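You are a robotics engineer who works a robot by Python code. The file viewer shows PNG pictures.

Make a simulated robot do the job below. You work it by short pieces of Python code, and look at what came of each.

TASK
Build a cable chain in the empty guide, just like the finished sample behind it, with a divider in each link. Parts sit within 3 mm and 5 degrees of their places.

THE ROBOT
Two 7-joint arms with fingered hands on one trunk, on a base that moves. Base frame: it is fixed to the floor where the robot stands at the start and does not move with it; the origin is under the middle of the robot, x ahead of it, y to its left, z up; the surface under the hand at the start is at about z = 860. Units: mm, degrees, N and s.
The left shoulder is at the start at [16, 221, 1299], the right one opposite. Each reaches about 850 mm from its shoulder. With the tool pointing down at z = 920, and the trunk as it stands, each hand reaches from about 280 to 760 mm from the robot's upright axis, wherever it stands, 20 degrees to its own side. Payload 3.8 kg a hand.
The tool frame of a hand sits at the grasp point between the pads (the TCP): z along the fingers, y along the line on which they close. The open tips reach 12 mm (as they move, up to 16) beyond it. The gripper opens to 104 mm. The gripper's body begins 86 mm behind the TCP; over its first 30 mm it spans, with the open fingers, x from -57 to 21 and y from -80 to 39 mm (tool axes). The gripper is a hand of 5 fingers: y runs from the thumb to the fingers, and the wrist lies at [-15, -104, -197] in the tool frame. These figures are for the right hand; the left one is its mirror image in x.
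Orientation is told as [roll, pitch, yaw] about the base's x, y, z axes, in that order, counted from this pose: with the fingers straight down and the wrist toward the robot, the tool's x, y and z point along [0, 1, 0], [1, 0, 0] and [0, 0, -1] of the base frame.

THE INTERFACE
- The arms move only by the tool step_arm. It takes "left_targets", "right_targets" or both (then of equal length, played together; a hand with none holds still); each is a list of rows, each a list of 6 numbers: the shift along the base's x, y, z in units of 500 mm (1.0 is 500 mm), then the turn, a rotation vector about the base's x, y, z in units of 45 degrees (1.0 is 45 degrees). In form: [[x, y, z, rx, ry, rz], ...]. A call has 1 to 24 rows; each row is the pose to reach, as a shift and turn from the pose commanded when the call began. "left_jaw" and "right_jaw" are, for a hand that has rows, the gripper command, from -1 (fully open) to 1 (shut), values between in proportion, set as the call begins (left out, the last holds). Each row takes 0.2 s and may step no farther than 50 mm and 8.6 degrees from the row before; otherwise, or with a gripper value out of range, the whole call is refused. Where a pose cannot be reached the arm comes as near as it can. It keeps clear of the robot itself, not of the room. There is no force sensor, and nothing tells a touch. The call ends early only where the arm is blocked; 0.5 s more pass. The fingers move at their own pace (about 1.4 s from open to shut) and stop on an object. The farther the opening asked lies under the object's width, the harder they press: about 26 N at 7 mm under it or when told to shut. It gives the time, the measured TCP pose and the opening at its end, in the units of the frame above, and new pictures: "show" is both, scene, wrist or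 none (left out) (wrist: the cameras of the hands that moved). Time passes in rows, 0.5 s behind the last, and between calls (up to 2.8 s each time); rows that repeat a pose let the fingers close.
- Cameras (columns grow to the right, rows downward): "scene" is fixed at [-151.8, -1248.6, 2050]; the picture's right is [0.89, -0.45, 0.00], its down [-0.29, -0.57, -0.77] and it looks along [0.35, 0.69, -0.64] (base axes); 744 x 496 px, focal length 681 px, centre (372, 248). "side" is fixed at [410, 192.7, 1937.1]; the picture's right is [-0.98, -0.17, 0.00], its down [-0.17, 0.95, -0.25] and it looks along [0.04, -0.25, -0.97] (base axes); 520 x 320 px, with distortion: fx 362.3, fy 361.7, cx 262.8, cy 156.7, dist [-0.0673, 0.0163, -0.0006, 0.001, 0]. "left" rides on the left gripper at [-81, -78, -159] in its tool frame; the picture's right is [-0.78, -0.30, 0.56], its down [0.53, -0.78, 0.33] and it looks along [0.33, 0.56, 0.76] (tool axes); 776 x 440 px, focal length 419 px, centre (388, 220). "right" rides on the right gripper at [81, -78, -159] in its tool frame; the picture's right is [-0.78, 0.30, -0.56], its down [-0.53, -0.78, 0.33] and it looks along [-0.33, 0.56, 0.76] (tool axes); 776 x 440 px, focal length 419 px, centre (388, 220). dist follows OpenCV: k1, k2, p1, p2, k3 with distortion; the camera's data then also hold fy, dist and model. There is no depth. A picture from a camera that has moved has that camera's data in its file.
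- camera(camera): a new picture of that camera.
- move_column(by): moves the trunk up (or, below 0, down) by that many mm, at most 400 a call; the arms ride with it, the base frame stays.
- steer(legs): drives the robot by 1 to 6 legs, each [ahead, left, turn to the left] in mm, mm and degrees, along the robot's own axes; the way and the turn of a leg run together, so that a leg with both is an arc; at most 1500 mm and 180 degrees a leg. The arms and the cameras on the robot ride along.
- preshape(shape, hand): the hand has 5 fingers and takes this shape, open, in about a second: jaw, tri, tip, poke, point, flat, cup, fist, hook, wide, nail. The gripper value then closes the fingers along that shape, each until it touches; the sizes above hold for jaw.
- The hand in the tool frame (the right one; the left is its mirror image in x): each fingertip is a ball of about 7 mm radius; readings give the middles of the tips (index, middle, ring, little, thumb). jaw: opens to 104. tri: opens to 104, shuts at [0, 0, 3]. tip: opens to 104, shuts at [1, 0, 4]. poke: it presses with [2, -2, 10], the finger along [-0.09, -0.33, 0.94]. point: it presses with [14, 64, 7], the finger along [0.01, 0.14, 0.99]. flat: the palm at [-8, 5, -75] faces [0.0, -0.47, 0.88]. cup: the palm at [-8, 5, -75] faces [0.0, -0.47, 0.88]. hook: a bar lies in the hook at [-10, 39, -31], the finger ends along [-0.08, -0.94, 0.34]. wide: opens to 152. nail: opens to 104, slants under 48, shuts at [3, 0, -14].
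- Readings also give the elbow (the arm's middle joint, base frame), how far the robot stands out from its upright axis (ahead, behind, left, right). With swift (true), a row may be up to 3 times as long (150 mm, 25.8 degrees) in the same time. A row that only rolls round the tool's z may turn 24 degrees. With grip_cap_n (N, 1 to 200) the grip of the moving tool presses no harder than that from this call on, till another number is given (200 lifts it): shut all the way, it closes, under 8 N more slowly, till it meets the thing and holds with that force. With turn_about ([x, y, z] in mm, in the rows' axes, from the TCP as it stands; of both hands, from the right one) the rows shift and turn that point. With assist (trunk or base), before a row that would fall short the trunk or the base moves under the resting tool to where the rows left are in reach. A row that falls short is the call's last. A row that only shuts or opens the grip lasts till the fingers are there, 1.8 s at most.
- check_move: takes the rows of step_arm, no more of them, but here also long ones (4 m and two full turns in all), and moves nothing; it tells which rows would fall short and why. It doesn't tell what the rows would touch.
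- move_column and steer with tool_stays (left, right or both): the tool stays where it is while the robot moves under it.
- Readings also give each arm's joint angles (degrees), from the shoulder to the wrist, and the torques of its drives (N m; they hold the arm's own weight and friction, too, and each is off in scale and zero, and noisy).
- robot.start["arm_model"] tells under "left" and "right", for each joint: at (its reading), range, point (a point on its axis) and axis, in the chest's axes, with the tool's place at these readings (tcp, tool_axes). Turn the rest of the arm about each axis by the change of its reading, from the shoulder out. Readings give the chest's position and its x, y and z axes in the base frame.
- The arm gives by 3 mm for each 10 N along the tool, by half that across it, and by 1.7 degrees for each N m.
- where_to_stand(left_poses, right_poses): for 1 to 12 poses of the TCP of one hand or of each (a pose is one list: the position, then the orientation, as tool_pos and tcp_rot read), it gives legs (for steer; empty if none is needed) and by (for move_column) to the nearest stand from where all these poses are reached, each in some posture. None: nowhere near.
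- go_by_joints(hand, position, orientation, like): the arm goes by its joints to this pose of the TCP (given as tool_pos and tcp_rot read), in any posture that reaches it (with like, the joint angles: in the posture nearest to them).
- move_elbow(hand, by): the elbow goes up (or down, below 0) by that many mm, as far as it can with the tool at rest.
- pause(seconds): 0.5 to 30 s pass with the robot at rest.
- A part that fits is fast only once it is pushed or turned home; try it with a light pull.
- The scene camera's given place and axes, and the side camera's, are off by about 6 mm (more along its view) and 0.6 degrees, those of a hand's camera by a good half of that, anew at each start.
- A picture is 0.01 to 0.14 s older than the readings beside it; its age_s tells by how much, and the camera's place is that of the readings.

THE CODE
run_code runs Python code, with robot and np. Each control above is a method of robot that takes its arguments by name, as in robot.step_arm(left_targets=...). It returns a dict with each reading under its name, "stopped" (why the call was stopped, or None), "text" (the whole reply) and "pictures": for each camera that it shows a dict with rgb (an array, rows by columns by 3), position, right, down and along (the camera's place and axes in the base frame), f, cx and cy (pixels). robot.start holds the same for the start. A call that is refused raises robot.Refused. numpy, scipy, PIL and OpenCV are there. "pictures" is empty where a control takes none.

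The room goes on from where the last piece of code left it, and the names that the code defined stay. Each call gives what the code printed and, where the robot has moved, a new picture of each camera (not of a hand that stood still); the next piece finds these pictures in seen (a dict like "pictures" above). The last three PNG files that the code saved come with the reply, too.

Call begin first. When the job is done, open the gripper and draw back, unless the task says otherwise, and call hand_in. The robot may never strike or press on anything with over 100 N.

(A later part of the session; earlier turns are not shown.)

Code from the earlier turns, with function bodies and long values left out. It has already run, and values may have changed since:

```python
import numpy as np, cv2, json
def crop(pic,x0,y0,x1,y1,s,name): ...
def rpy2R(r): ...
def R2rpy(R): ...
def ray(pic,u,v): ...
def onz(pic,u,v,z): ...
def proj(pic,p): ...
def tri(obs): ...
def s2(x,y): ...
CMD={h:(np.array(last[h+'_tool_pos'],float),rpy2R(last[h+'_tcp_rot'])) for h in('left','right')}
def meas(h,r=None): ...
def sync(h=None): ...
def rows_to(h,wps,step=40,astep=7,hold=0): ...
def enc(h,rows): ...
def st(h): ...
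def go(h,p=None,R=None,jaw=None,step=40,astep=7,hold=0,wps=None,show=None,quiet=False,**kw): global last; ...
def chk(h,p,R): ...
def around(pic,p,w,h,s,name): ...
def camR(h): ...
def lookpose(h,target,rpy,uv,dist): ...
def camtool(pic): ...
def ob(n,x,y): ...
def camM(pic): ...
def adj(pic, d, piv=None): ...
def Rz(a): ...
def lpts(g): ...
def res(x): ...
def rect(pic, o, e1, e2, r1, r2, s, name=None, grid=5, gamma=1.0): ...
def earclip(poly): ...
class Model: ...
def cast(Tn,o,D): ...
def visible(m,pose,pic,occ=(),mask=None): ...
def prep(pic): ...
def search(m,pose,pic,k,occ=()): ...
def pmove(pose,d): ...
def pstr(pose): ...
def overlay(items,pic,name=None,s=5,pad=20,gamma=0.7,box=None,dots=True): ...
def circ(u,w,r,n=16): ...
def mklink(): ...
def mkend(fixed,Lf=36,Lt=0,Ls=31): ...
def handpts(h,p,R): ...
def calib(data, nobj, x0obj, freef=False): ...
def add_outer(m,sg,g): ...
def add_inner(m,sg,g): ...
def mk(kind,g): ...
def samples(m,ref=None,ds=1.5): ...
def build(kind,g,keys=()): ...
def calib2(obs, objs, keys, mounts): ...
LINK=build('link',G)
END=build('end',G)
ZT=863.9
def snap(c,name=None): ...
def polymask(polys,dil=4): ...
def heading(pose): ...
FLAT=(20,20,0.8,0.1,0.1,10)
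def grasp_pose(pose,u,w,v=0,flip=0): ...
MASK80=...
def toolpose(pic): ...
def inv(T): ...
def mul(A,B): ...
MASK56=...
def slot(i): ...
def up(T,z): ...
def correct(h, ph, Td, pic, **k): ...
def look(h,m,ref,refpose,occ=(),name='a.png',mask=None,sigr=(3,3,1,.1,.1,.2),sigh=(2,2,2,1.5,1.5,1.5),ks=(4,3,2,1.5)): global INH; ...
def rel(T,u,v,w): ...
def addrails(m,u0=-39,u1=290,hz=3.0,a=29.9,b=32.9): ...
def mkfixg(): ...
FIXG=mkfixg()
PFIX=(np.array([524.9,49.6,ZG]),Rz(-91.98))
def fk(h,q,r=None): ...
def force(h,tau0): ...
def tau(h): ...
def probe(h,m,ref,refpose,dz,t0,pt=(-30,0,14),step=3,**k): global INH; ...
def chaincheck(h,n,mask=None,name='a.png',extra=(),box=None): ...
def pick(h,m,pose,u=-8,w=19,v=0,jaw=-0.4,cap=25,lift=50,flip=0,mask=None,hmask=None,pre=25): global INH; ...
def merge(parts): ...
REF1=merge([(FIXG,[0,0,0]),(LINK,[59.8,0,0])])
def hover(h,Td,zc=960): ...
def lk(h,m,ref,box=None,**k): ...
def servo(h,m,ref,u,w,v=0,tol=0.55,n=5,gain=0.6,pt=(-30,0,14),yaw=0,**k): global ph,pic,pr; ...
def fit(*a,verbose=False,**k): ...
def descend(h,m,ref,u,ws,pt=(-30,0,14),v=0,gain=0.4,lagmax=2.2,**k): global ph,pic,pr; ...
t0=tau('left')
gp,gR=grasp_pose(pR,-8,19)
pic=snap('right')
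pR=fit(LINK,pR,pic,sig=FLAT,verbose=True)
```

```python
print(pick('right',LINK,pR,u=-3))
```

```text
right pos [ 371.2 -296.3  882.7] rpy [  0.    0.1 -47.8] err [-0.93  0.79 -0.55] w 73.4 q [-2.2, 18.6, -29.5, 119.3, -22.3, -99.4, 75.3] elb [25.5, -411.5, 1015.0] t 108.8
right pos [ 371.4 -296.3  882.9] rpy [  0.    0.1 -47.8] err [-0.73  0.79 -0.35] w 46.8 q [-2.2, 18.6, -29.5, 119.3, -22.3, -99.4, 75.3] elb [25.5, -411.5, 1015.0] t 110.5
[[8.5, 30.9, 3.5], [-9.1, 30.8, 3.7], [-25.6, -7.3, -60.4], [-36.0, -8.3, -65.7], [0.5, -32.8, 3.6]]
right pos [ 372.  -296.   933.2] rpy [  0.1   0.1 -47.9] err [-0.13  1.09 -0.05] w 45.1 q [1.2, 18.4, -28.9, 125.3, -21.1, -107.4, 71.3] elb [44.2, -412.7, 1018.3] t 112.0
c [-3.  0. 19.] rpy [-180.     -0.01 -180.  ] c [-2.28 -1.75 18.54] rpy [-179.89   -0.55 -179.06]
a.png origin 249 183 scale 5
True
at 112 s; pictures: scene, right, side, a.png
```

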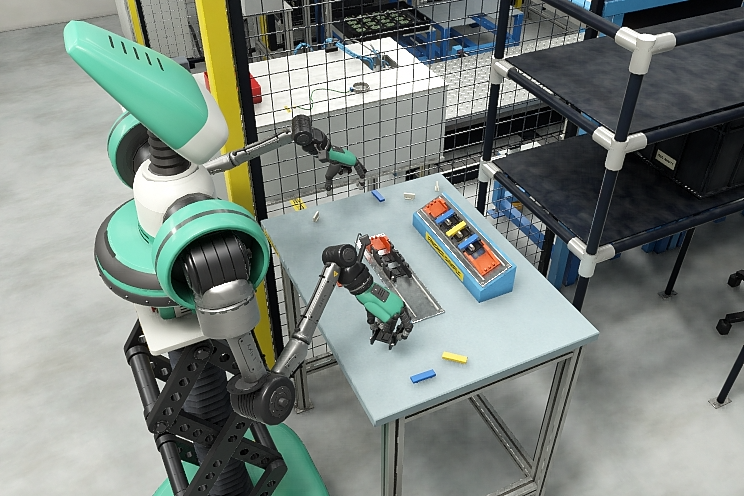

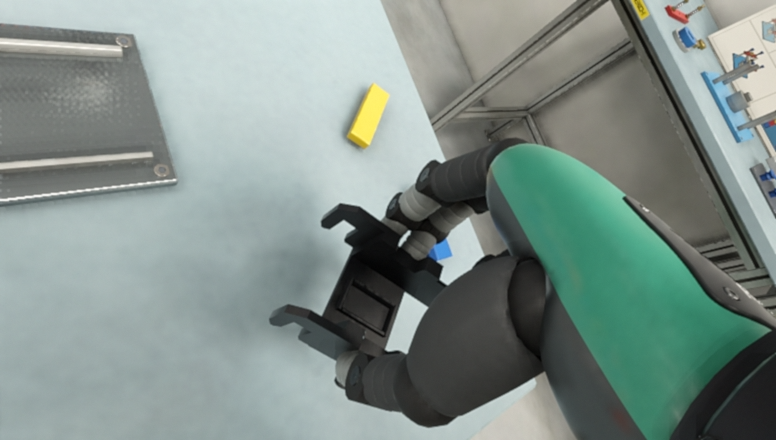

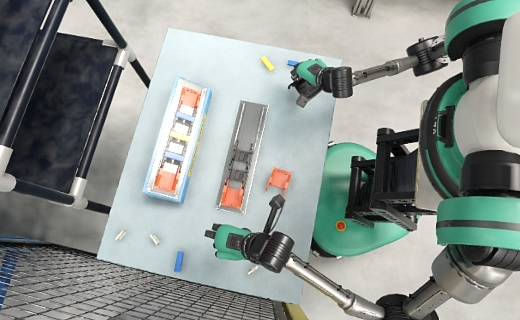

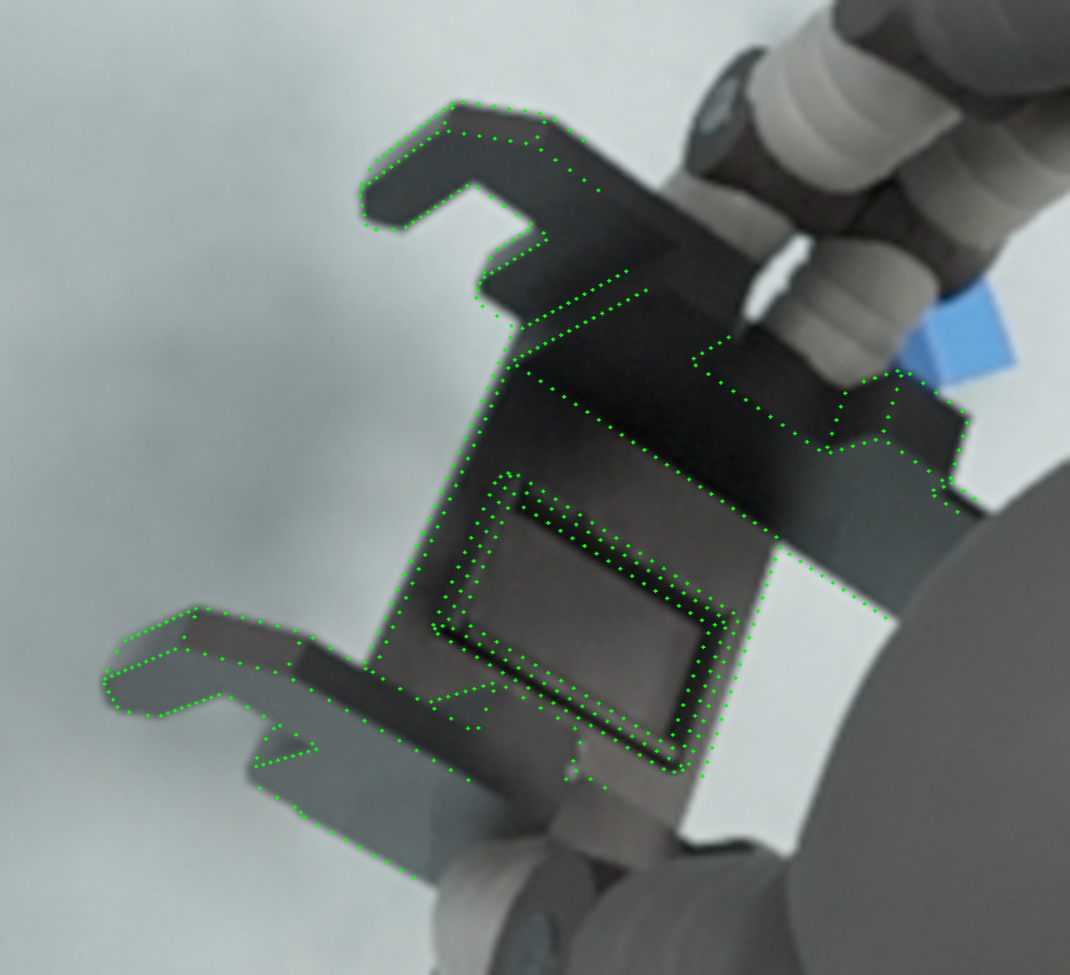

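```python
REF2=merge([(FIXG,[0,0,0]),(LINK,[59.8,0.1,0]),(LINK,[119.7,0.3,0])])
hover('right',up(slot(3),37))
BR=(60,40,480,400)
pic,ph,pr=lk('right',LINK,REF2,box=BR)
print(servo('right',LINK,REF2,179.7,29,v=0.1,box=BR))
```

```text
right pos [ 521.5 -126.9  926.5] rpy [-0.5  0.1 -1.1] err [0.98 0.97 0.78] w 45.1 q [34.5, 12.0, -47.9, 90.7, 4.7, -80.2, 48.4] elb [191.5, -372.3, 1064.4] t 114.2
rel c [180.35   2.08  36.35] rpy [-0.12  0.31  0.04] | inhand c [-2.1  -1.77 18.68] rpy [ 179.98   -0.7  -178.96]
a.png origin 60 40 scale 3.056
rel c [179.73   0.07  28.45] rpy [-0.13  0.33 -0.14] | inhand c [-2.07 -1.79 18.68] rpy [ 179.97   -0.68 -178.89]
a.png origin 60 40 scale 3.056
True
at 115 s; pictures: scene, right, side, a.png
```

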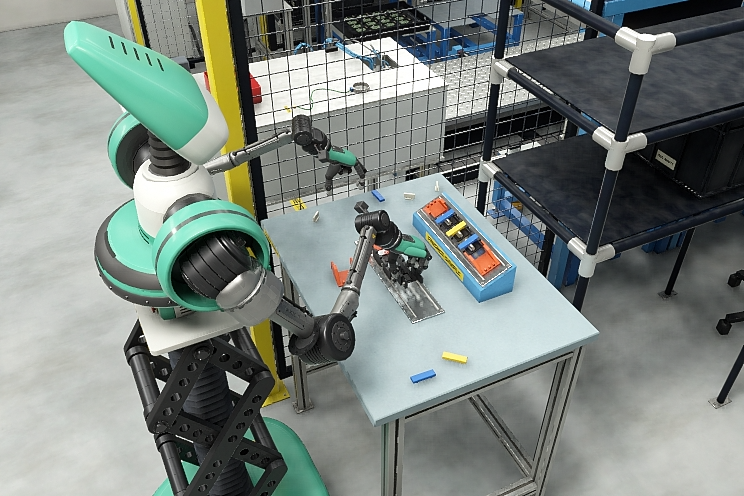

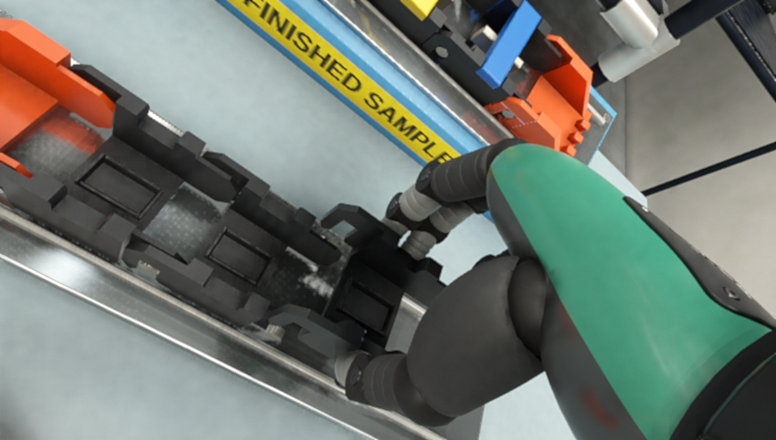

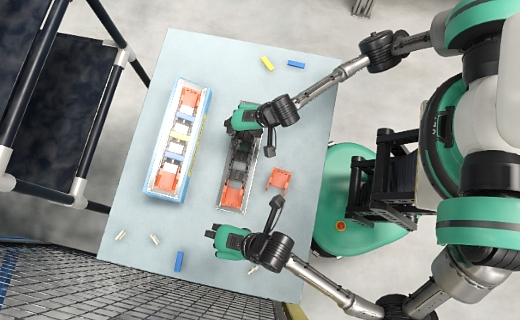

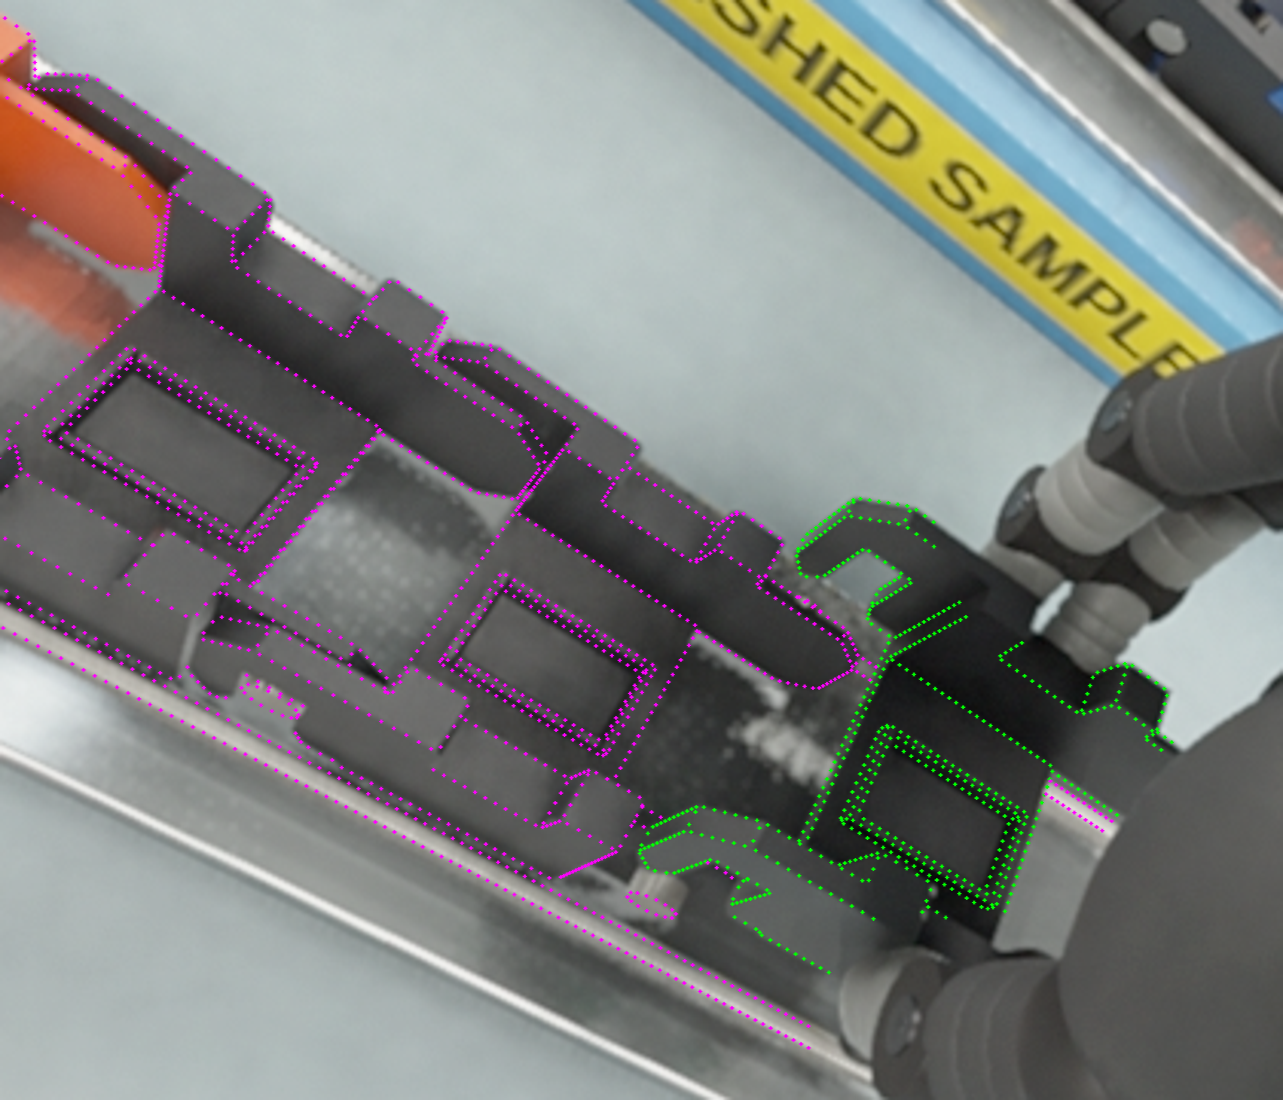

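```python
print(descend('right',LINK,REF2,179.7,[23,18,12,6,1.5],v=0.1,box=(200,160,480,400)))
```

```text
rel c [179.39   0.4   22.9 ] rpy [ 0.05  0.13 -0.09] | inhand c [-2.13 -1.75 18.63] rpy [-179.86   -0.56 -178.93]
a.png origin 200 160 scale 4.583
   want 23 F [-0.83  0.78  0.5 ]
rel c [180.06  -0.04  18.02] rpy [0.03 0.29 0.21] | inhand c [-2.21 -1.67 18.7 ] rpy [-179.95   -0.7  -179.24]
a.png origin 200 160 scale 4.583
   want 18 F [-0.38  0.07 -0.05]
rel c [179.59  -0.38  12.62] rpy [-0.29 -0.11  0.71] | inhand c [-2.32 -1.87 18.64] rpy [ 179.79   -0.26 -179.7 ]
a.png origin 200 160 scale 4.583
   want 12 F [-1.05  0.41  0.06]
rel c [179.58  -0.3    6.71] rpy [-0.5  -0.31  0.68] | inhand c [-2.5  -1.92 18.57] rpy [ 179.57   -0.11 -179.6 ]
a.png origin 200 160 scale 4.583
   want 6 F [-1.05  0.52 -0.58]
rel c [179.59   0.06   0.98] rpy [-0.44 -0.27  0.72] | inhand c [-2.41 -1.88 18.55] rpy [ 179.75   -0.18 -179.63]
a.png origin 200 160 scale 4.583
   want 1.5 F [-0.67  1.3  -0.27]
True
at 119 s; pictures: scene, right, side, a.png
```

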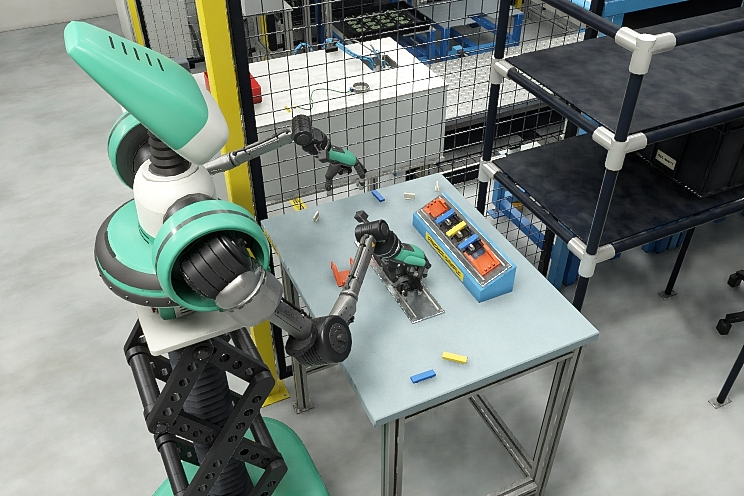

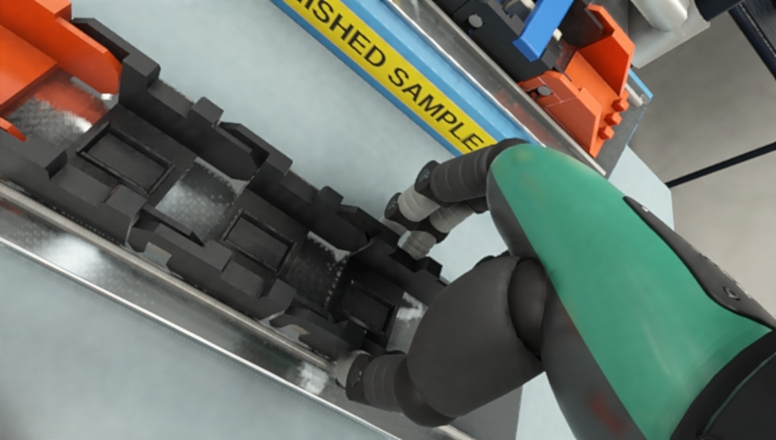

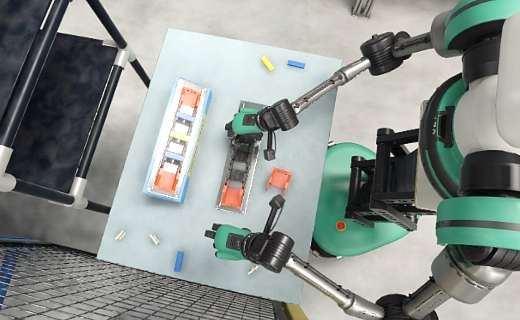

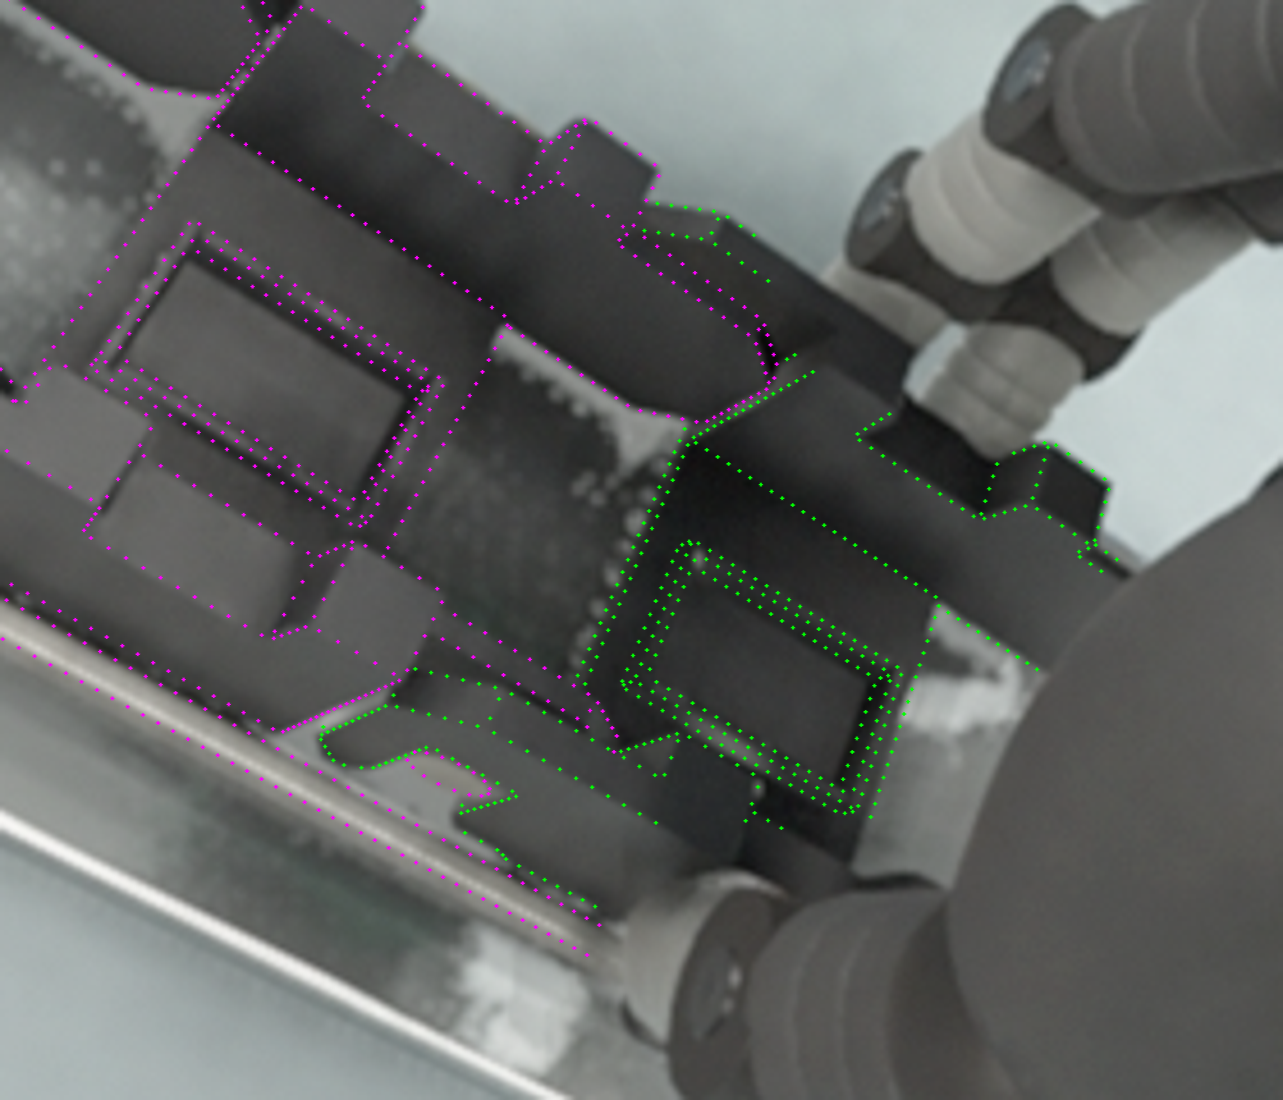

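```python
t0=tau('right')
pic,ph,pr=probe('right',LINK,REF2,PFIX,-2,t0)
pic,ph,pr=probe('right',LINK,REF2,PFIX,-7,t0)
pic,ph,pr=probe('right',LINK,REF2,PFIX,7,t0)
go('right',jaw=-0.4,hold=2)
go('right',CMD['right'][0]+[0,0,45],step=12)
go('right',[500,-130,970],[0,0,-3])
pic,pr,out=chaincheck('right',3,box=(0,40,420,380))
pE=(np.array([398.1,-14.6,ZT]),Rz(-100))
gp,gR=grasp_pose(pE,-8,17)
for h in('right','left'):
    for dz in(0,55): print(h,chk(h,gp+[0,0,dz],gR).split('\n')[0])
```

```text
cmdz 888.1 F [ 2.28  0.45 -3.93] rel c [179.6    0.37  -0.  ] rpy [-0.1   0.13  0.72] pt [149.63   0.01  14.06] inh [-2.43 -1.77 18.6 ]
cmdz 881.1 F [ -0.24  -0.79 -11.37] rel c [178.63   1.01  -0.95] rpy [-0.02  0.47  1.  ] pt [148.75   0.49  13.3 ] inh [-2.7  -2.18 18.06]
cmdz 888.1 F [-0.78 -2.32 -1.84] rel c [179.58   0.08   0.01] rpy [-0.14  0.05  0.44] pt [149.59  -0.11  14.04] inh [-2.2  -2.32 18.29]
right pos [ 520.1 -127.5  887.5] rpy [-0.4  0.1 -1. ] err [ 0.24 -0.24 -0.63] w 74.1 q [32.9, 12.1, -49.9, 86.7, 3.2, -74.7, 50.5] elb [183.6, -370.1, 1061.6] t 122.8
right pos [ 519.8 -127.6  931.8] rpy [-0.4  0.1 -1. ] err [-0.06 -0.34 -1.33] w 74.1 q [34.9, 12.2, -48.0, 91.8, 5.0, -81.2, 48.6] elb [191.2, -371.0, 1068.7] t 124.1
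right pos [ 500.9 -129.7  970.8] rpy [ 0.3 -0.1 -3.1] err [0.9 0.3 0.8] w 74.1 q [34.4, 13.0, -46.4, 99.9, 5.0, -88.9, 49.9] elb [190.7, -381.6, 1067.2] t 125.0
1 c [59.72  0.1  -0.04] rpy [-0.47 -0.28  0.11]
2 c [119.33   0.06  -0.28] rpy [-0.47 -0.35  0.23]
3 c [179.24   0.22  -0.44] rpy [-0.42  0.07  0.42]
a.png origin 0 40 scale 3.095
right every row is in reach
right every row is in reach
left every row is in reach
left every row is in reach
at 125 s; pictures: scene, right, side, a.png
```

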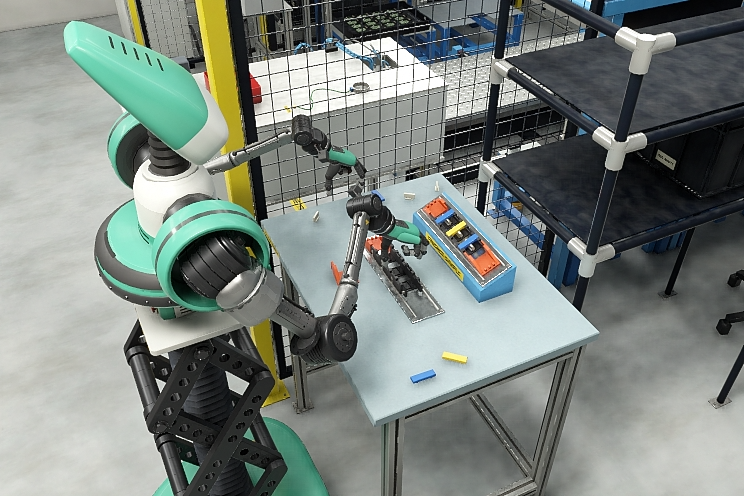

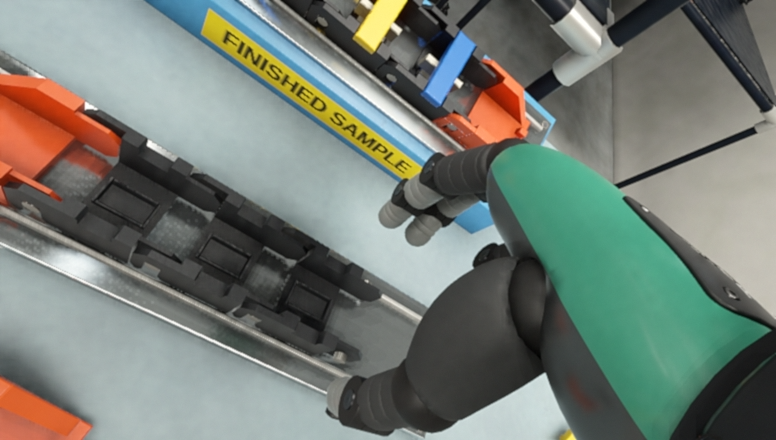

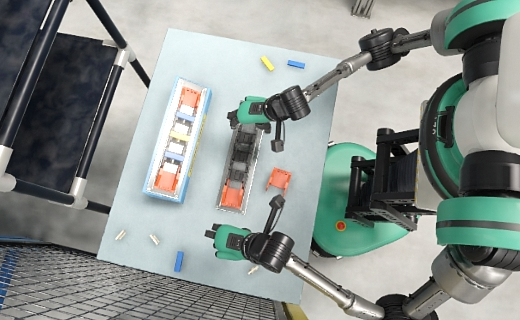

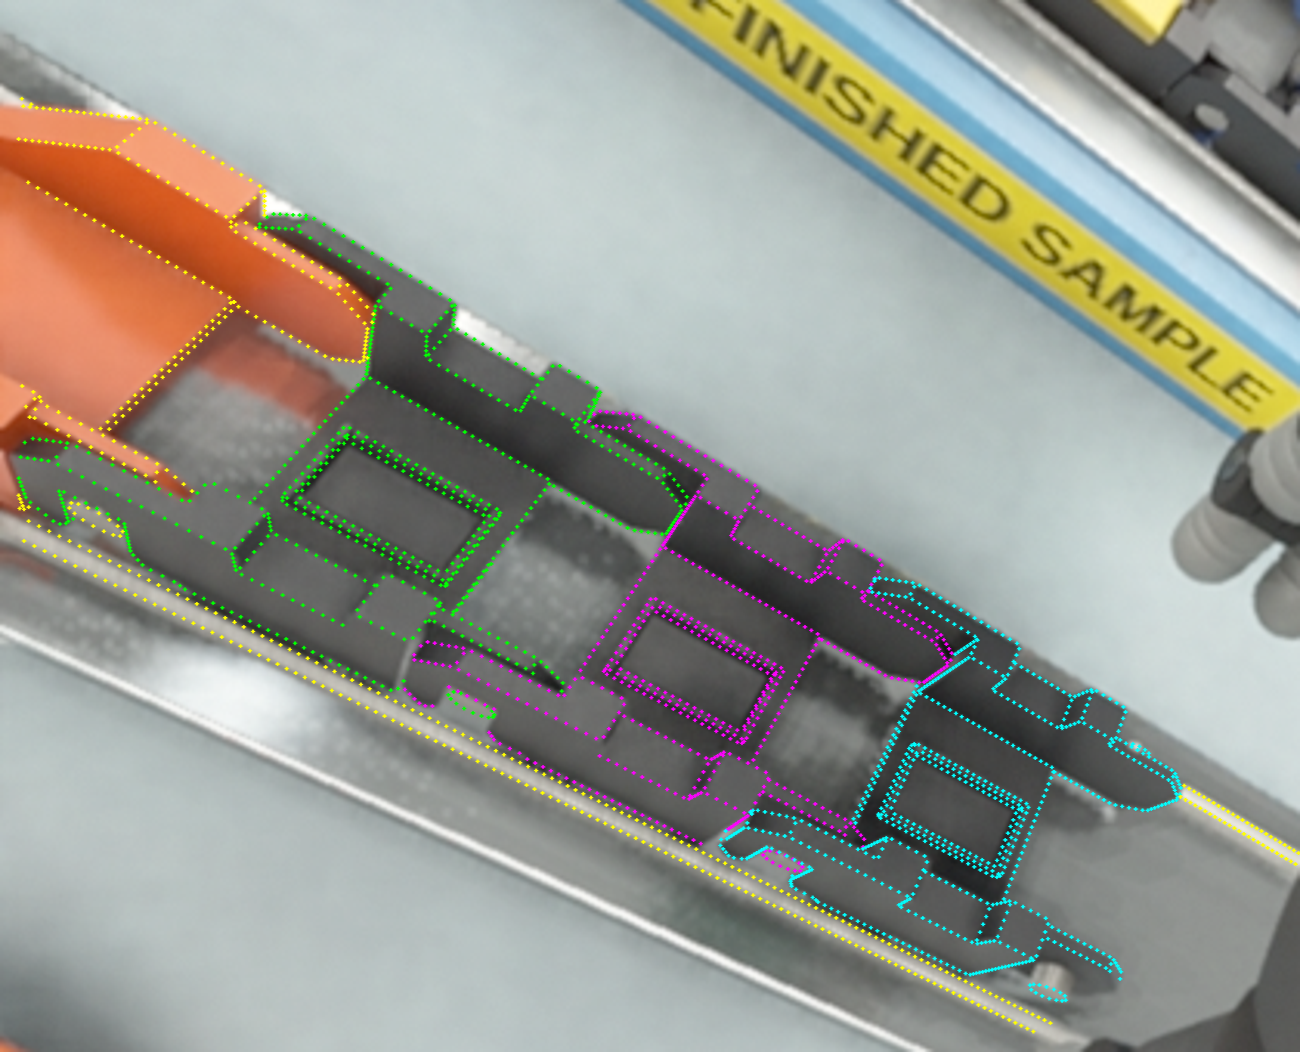

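```python
go('left',[590,220,1040],[0,0,-3])
gp,gR=grasp_pose(pE,-4,19)
go('right',gp+[0,0,70],gR,jaw=-0.4)
pic=snap('right');pic['mask']=MASK80['right']
pE=fit(END,pE,pic,sig=FLAT,verbose=True)
print(pick('right',END,pE,u=-4))
```

```text
left pos [ 587.5  219.1 1038.7] rpy [ 0.   0.5 -3. ] err [-2.5 -0.9 -1.3] w 74.8 q [37.0, 36.6, -14.4, 87.2, 37.7, -78.0, 7.2] elb [178.0, 275.6, 1119.1] t 126.1
right pos [400.  -12.7 952.6] rpy [ 0.1 -0.2 -9.9] err [ 1.21 -2.04 -0.3 ] w 74.1 q [30.8, -1.4, -62.3, 98.4, -10.0, -101.2, 68.9] elb [174.0, -302.7, 1052.3] t 127.4
fit c [397.39 -14.76 864.  ] rpy [  0.    -0.   -99.97] n 494 inl 0.76 sd [0.16 0.17 0.38 0.07 0.07 0.2 ]
right pos [398.   -9.2 883.8] rpy [ 0.1 -0.2 -9.8] err [0.49 0.1  0.04] w 74.1 q [27.7, -0.2, -65.3, 90.5, -11.9, -91.6, 73.6] elb [158.2, -305.4, 1042.4] t 130.1
right pos [398.1  -9.3 883.8] rpy [ 0.1 -0.2 -9.8] err [0.59 0.   0.04] w 44.8 q [27.7, -0.2, -65.3, 90.5, -11.9, -91.6, 73.6] elb [158.2, -305.4, 1042.4] t 132.2
[[8.0, 30.2, 3.6], [-9.4, 31.0, 4.1], [-25.8, -7.0, -62.8], [-35.5, -6.9, -68.1], [0.2, -34.6, 2.6]]
right pos [397.3  -9.4 933.4] rpy [ 0.2 -0.2 -9.8] err [-0.21 -0.1  -0.36] w 44.2 q [29.4, -1.2, -63.1, 96.5, -11.0, -98.5, 70.0] elb [164.4, -299.0, 1049.5] t 133.7
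c [-4.  0. 19.] rpy [-180.    0. -180.] c [-6.05 -0.79 20.22] rpy [ 177.      1.71 -179.2 ]
a.png origin 257 187 scale 5
True
at 134 s; pictures: scene, right, left, side, a.png
```

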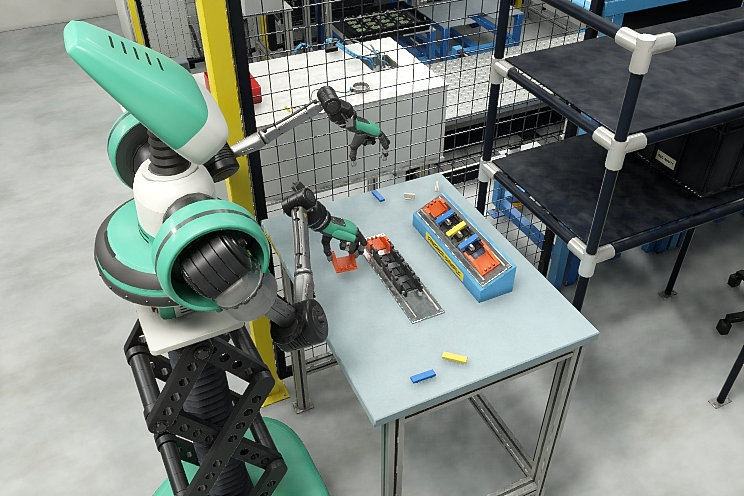

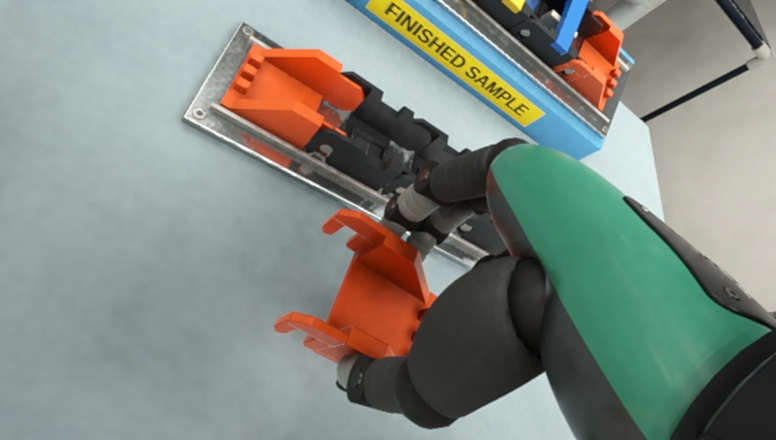

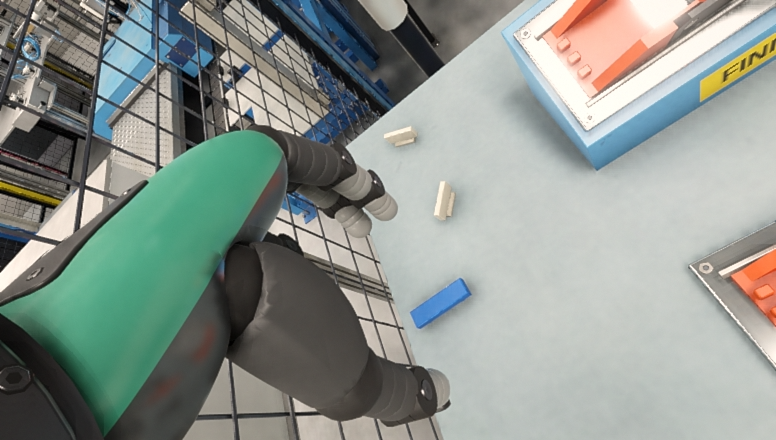

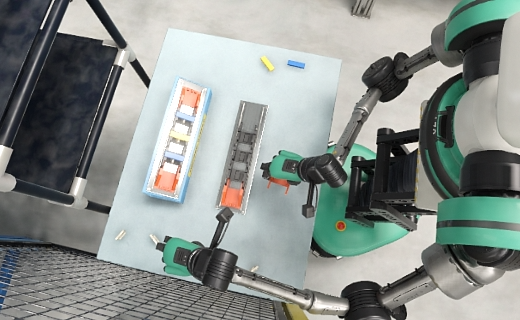

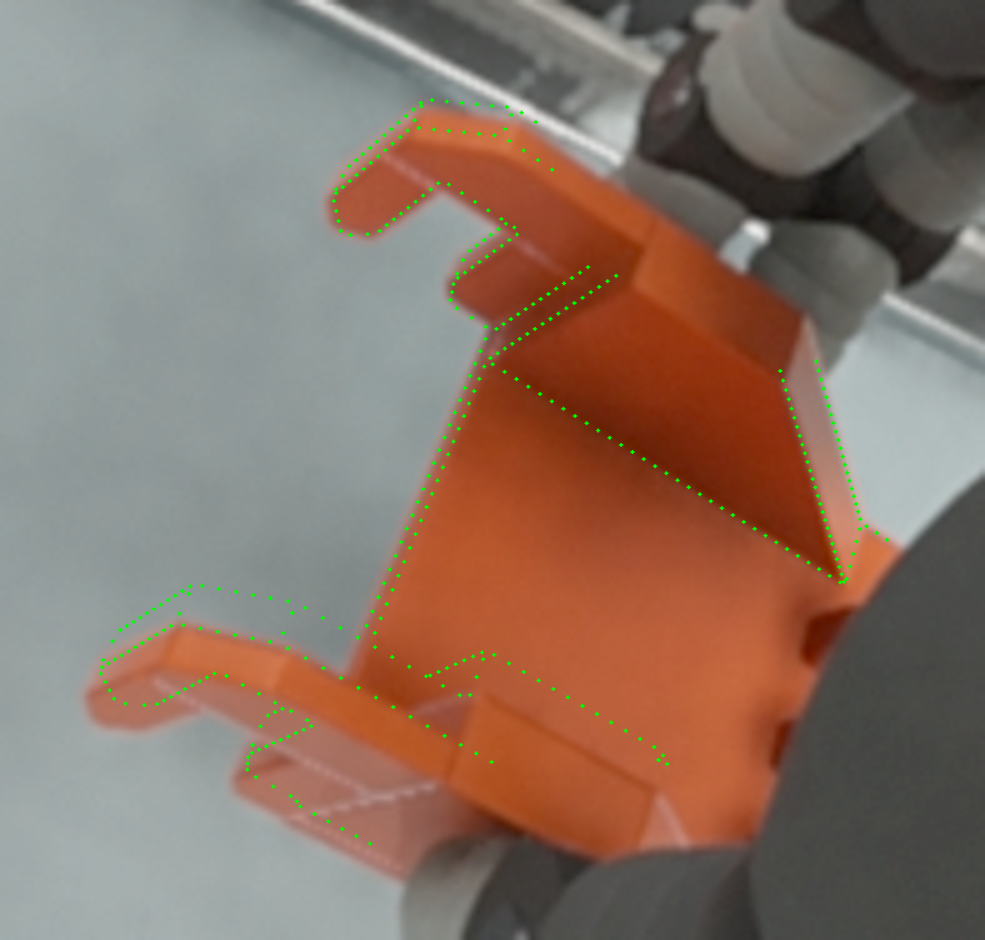

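```python
def score(m,pose,pic,occ=()):
    S_,q,n,w=search(m,pose,pic,1.5,occ);e=np.sum((proj(pic,S_@pose[1].T+pose[0])-q)*n,1);ok,_=visible(m,pose,pic,occ)
    return np.sum(w*np.exp(-(e/0.6)**2))/max(1,ok.sum())
def mfit(m,pose,pic,sig,spread=(2,2,1,0,0,0),n=8,ks=(6,4,3,2,1.5),occ=(),seed=0):
    rg=np.random.default_rng(seed);res=[]
    for i in range(n):
        p0=pmove(pose,rg.normal(size=6)*np.array(spread)*(i>0));p=fit(m,p0,pic,sig=sig,ks=ks,occ=occ);res.append((score(m,p,pic,occ),i,p))
    res.sort(key=lambda r:-r[0]);print('scores',[round(r[0],2) for r in res],pstr(res[0][2]));return res[0][2]
pic=snap('right');pic['mask']=MASK56['right']
ph=mfit(END,mul(toolpose(pic),(np.array([-4,-2.5,18.6]),np.diag([-1.,1,-1]))),pic,(5,5,5,3,3,3))
INH=mul(inv(toolpose(pic)),ph);print(pstr(INH));overlay([(END,ph)],pic,'a.png')
```

```text
scores [np.float64(0.42), np.float64(0.42), np.float64(0.42), np.float64(0.42), np.float64(0.42), np.float64(0.31), np.float64(0.22), np.float64(0.14)] c [393.81 -15.04 913.9 ] rpy [  0.07   0.04 -99.58]
c [-5.24 -2.41 18.66] rpy [-179.99    0.24  179.73]
a.png origin 254 188 scale 5
at 134 s; pictures: a.png
```

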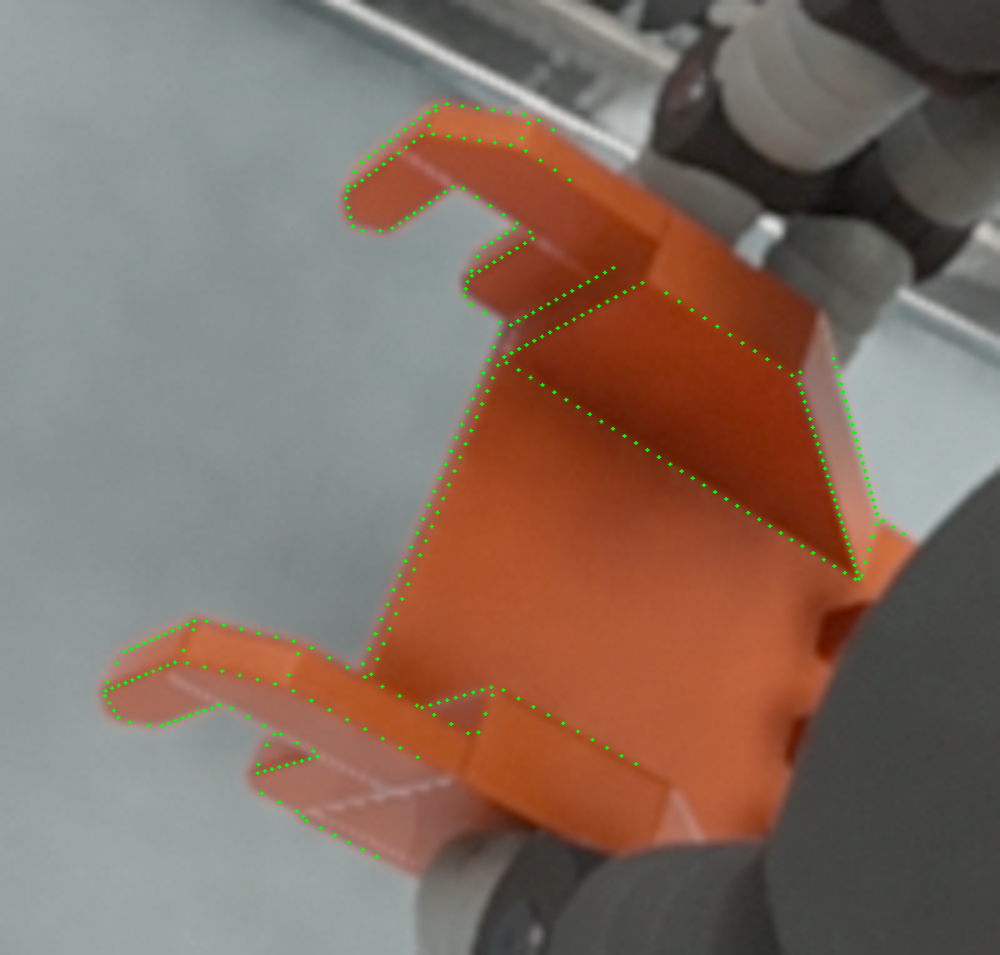

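```python
REF3=merge([(FIXG,[0,0,0]),(LINK,[59.8,0.1,0]),(LINK,[119.6,0.2,0]),(LINK,[179.5,0.2,0])])
hover('right',up(slot(4),37))
pic,ph,pr=lk('right',END,REF3,box=BR)
print(servo('right',END,REF3,239.6,29,v=0.35,box=(160,140,480,400)))
```

```text
right pos [ 521.7 -185.8  928.6] rpy [ 0.3  0.  -2.1] err [ 2.48 -0.6   2.72] w 44.2 q [33.7, 22.6, -47.1, 97.2, 11.2, -78.2, 49.6] elb [184.6, -426.3, 1075.5] t 135.8
rel c [240.62   1.87  38.91] rpy [ 0.11 -0.12 -0.13] | inhand c [-4.78 -2.88 18.15] rpy [-179.93    0.48  179.91]
a.png origin 60 40 scale 3.056
rel c [238.67   1.02  26.77] rpy [ 0.04  0.56 -0.03] | inhand c [-4.2  -2.6  18.63] rpy [179.99  -0.16 179.78]
a.png origin 160 140 scale 4.062
rel c [238.76  -0.5   29.84] rpy [-0.08  0.65 -0.09] | inhand c [-4.09 -2.77 18.39] rpy [179.86  -0.32 179.81]
a.png origin 160 140 scale 4.062
rel c [238.98   0.11  28.13] rpy [-0.57  0.19  0.28] | inhand c [-4.05 -2.69 18.38] rpy [179.79  -0.47 179.7 ]
a.png origin 160 140 scale 4.062
rel c [239.03   0.38  28.93] rpy [-0.07 -0.02  0.21] | inhand c [-4.07 -2.76 18.34] rpy [179.8   -0.49 179.78]
a.png origin 160 140 scale 4.062
rel c [240.3    0.02  29.02] rpy [-0.11 -0.15  0.31] | inhand c [-4.14 -2.69 18.4 ] rpy [179.68  -0.46 179.66]
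a.png origin 160 140 scale 4.062
False
at 139 s; pictures: scene, right, side, a.png
```

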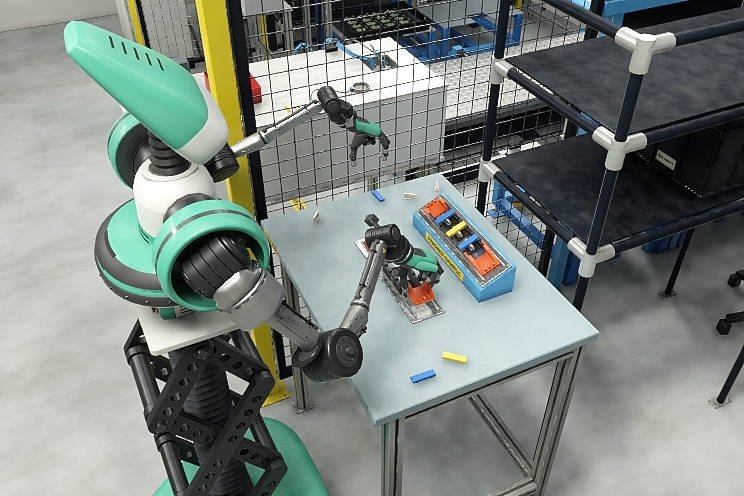

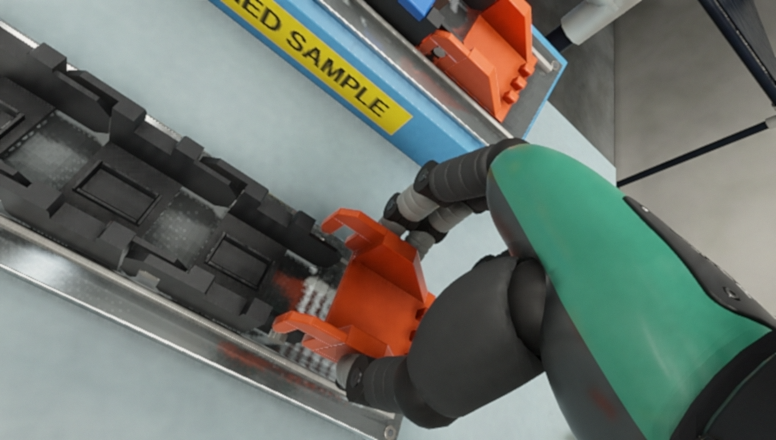

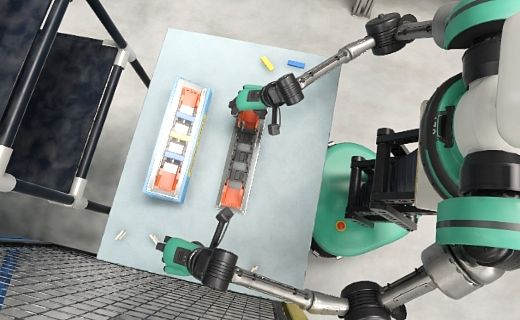

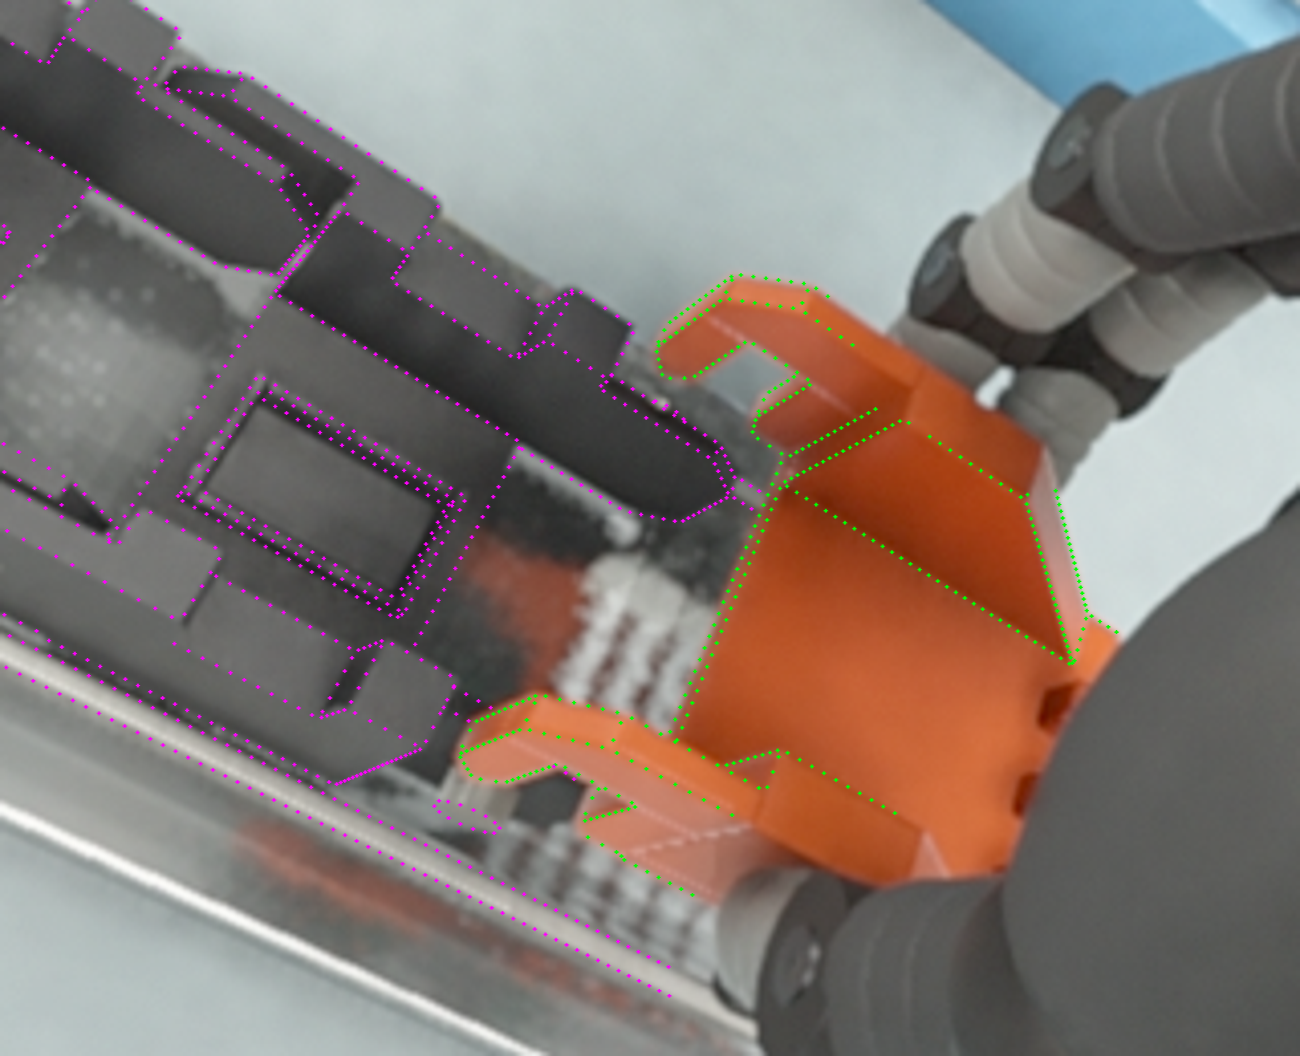

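```python
print(descend('right',END,REF3,239.7,[23,18,12,6,1.5],v=0.3,box=(200,160,480,400)))
```

```text
rel c [240.78   0.74  23.4 ] rpy [-0.09 -0.14  0.29] | inhand c [-4.16 -2.68 18.45] rpy [179.75  -0.46 179.66]
a.png origin 200 160 scale 4.583
   want 23 F [ 2.97  2.09 -2.39]
rel c [239.33  -0.03  17.51] rpy [-0.36  0.14 -1.82] | inhand c [-3.57 -3.02 18.6 ] rpy [ 179.45   -0.65 -178.28]
a.png origin 200 160 scale 4.583
   want 18 F [ 2.6   2.12 -1.94]
rel c [239.39  -0.97  11.45] rpy [ 0.14 -0.17 -1.74] | inhand c [-4.05 -3.04 18.42] rpy [ 179.73   -0.22 -178.51]
a.png origin 200 160 scale 4.583
   want 12 F [ 2.38  0.37 -0.98]
rel c [239.71   0.03   6.17] rpy [-0.13  0.04 -1.02] | inhand c [-4.39 -3.05 18.32] rpy [ 179.57   -0.61 -179.32]
a.png origin 200 160 scale 4.583
   want 6 F [ 1.96  1.27 -1.34]
rel c [239.44  -0.16   1.39] rpy [-0.    0.04 -0.79] | inhand c [-4.51 -2.93 18.36] rpy [ 179.6    -0.61 -179.48]
a.png origin 200 160 scale 4.583
   want 1.5 F [ 2.56  1.62 -2.21]
True
at 143 s; pictures: scene, right, side, a.png
```

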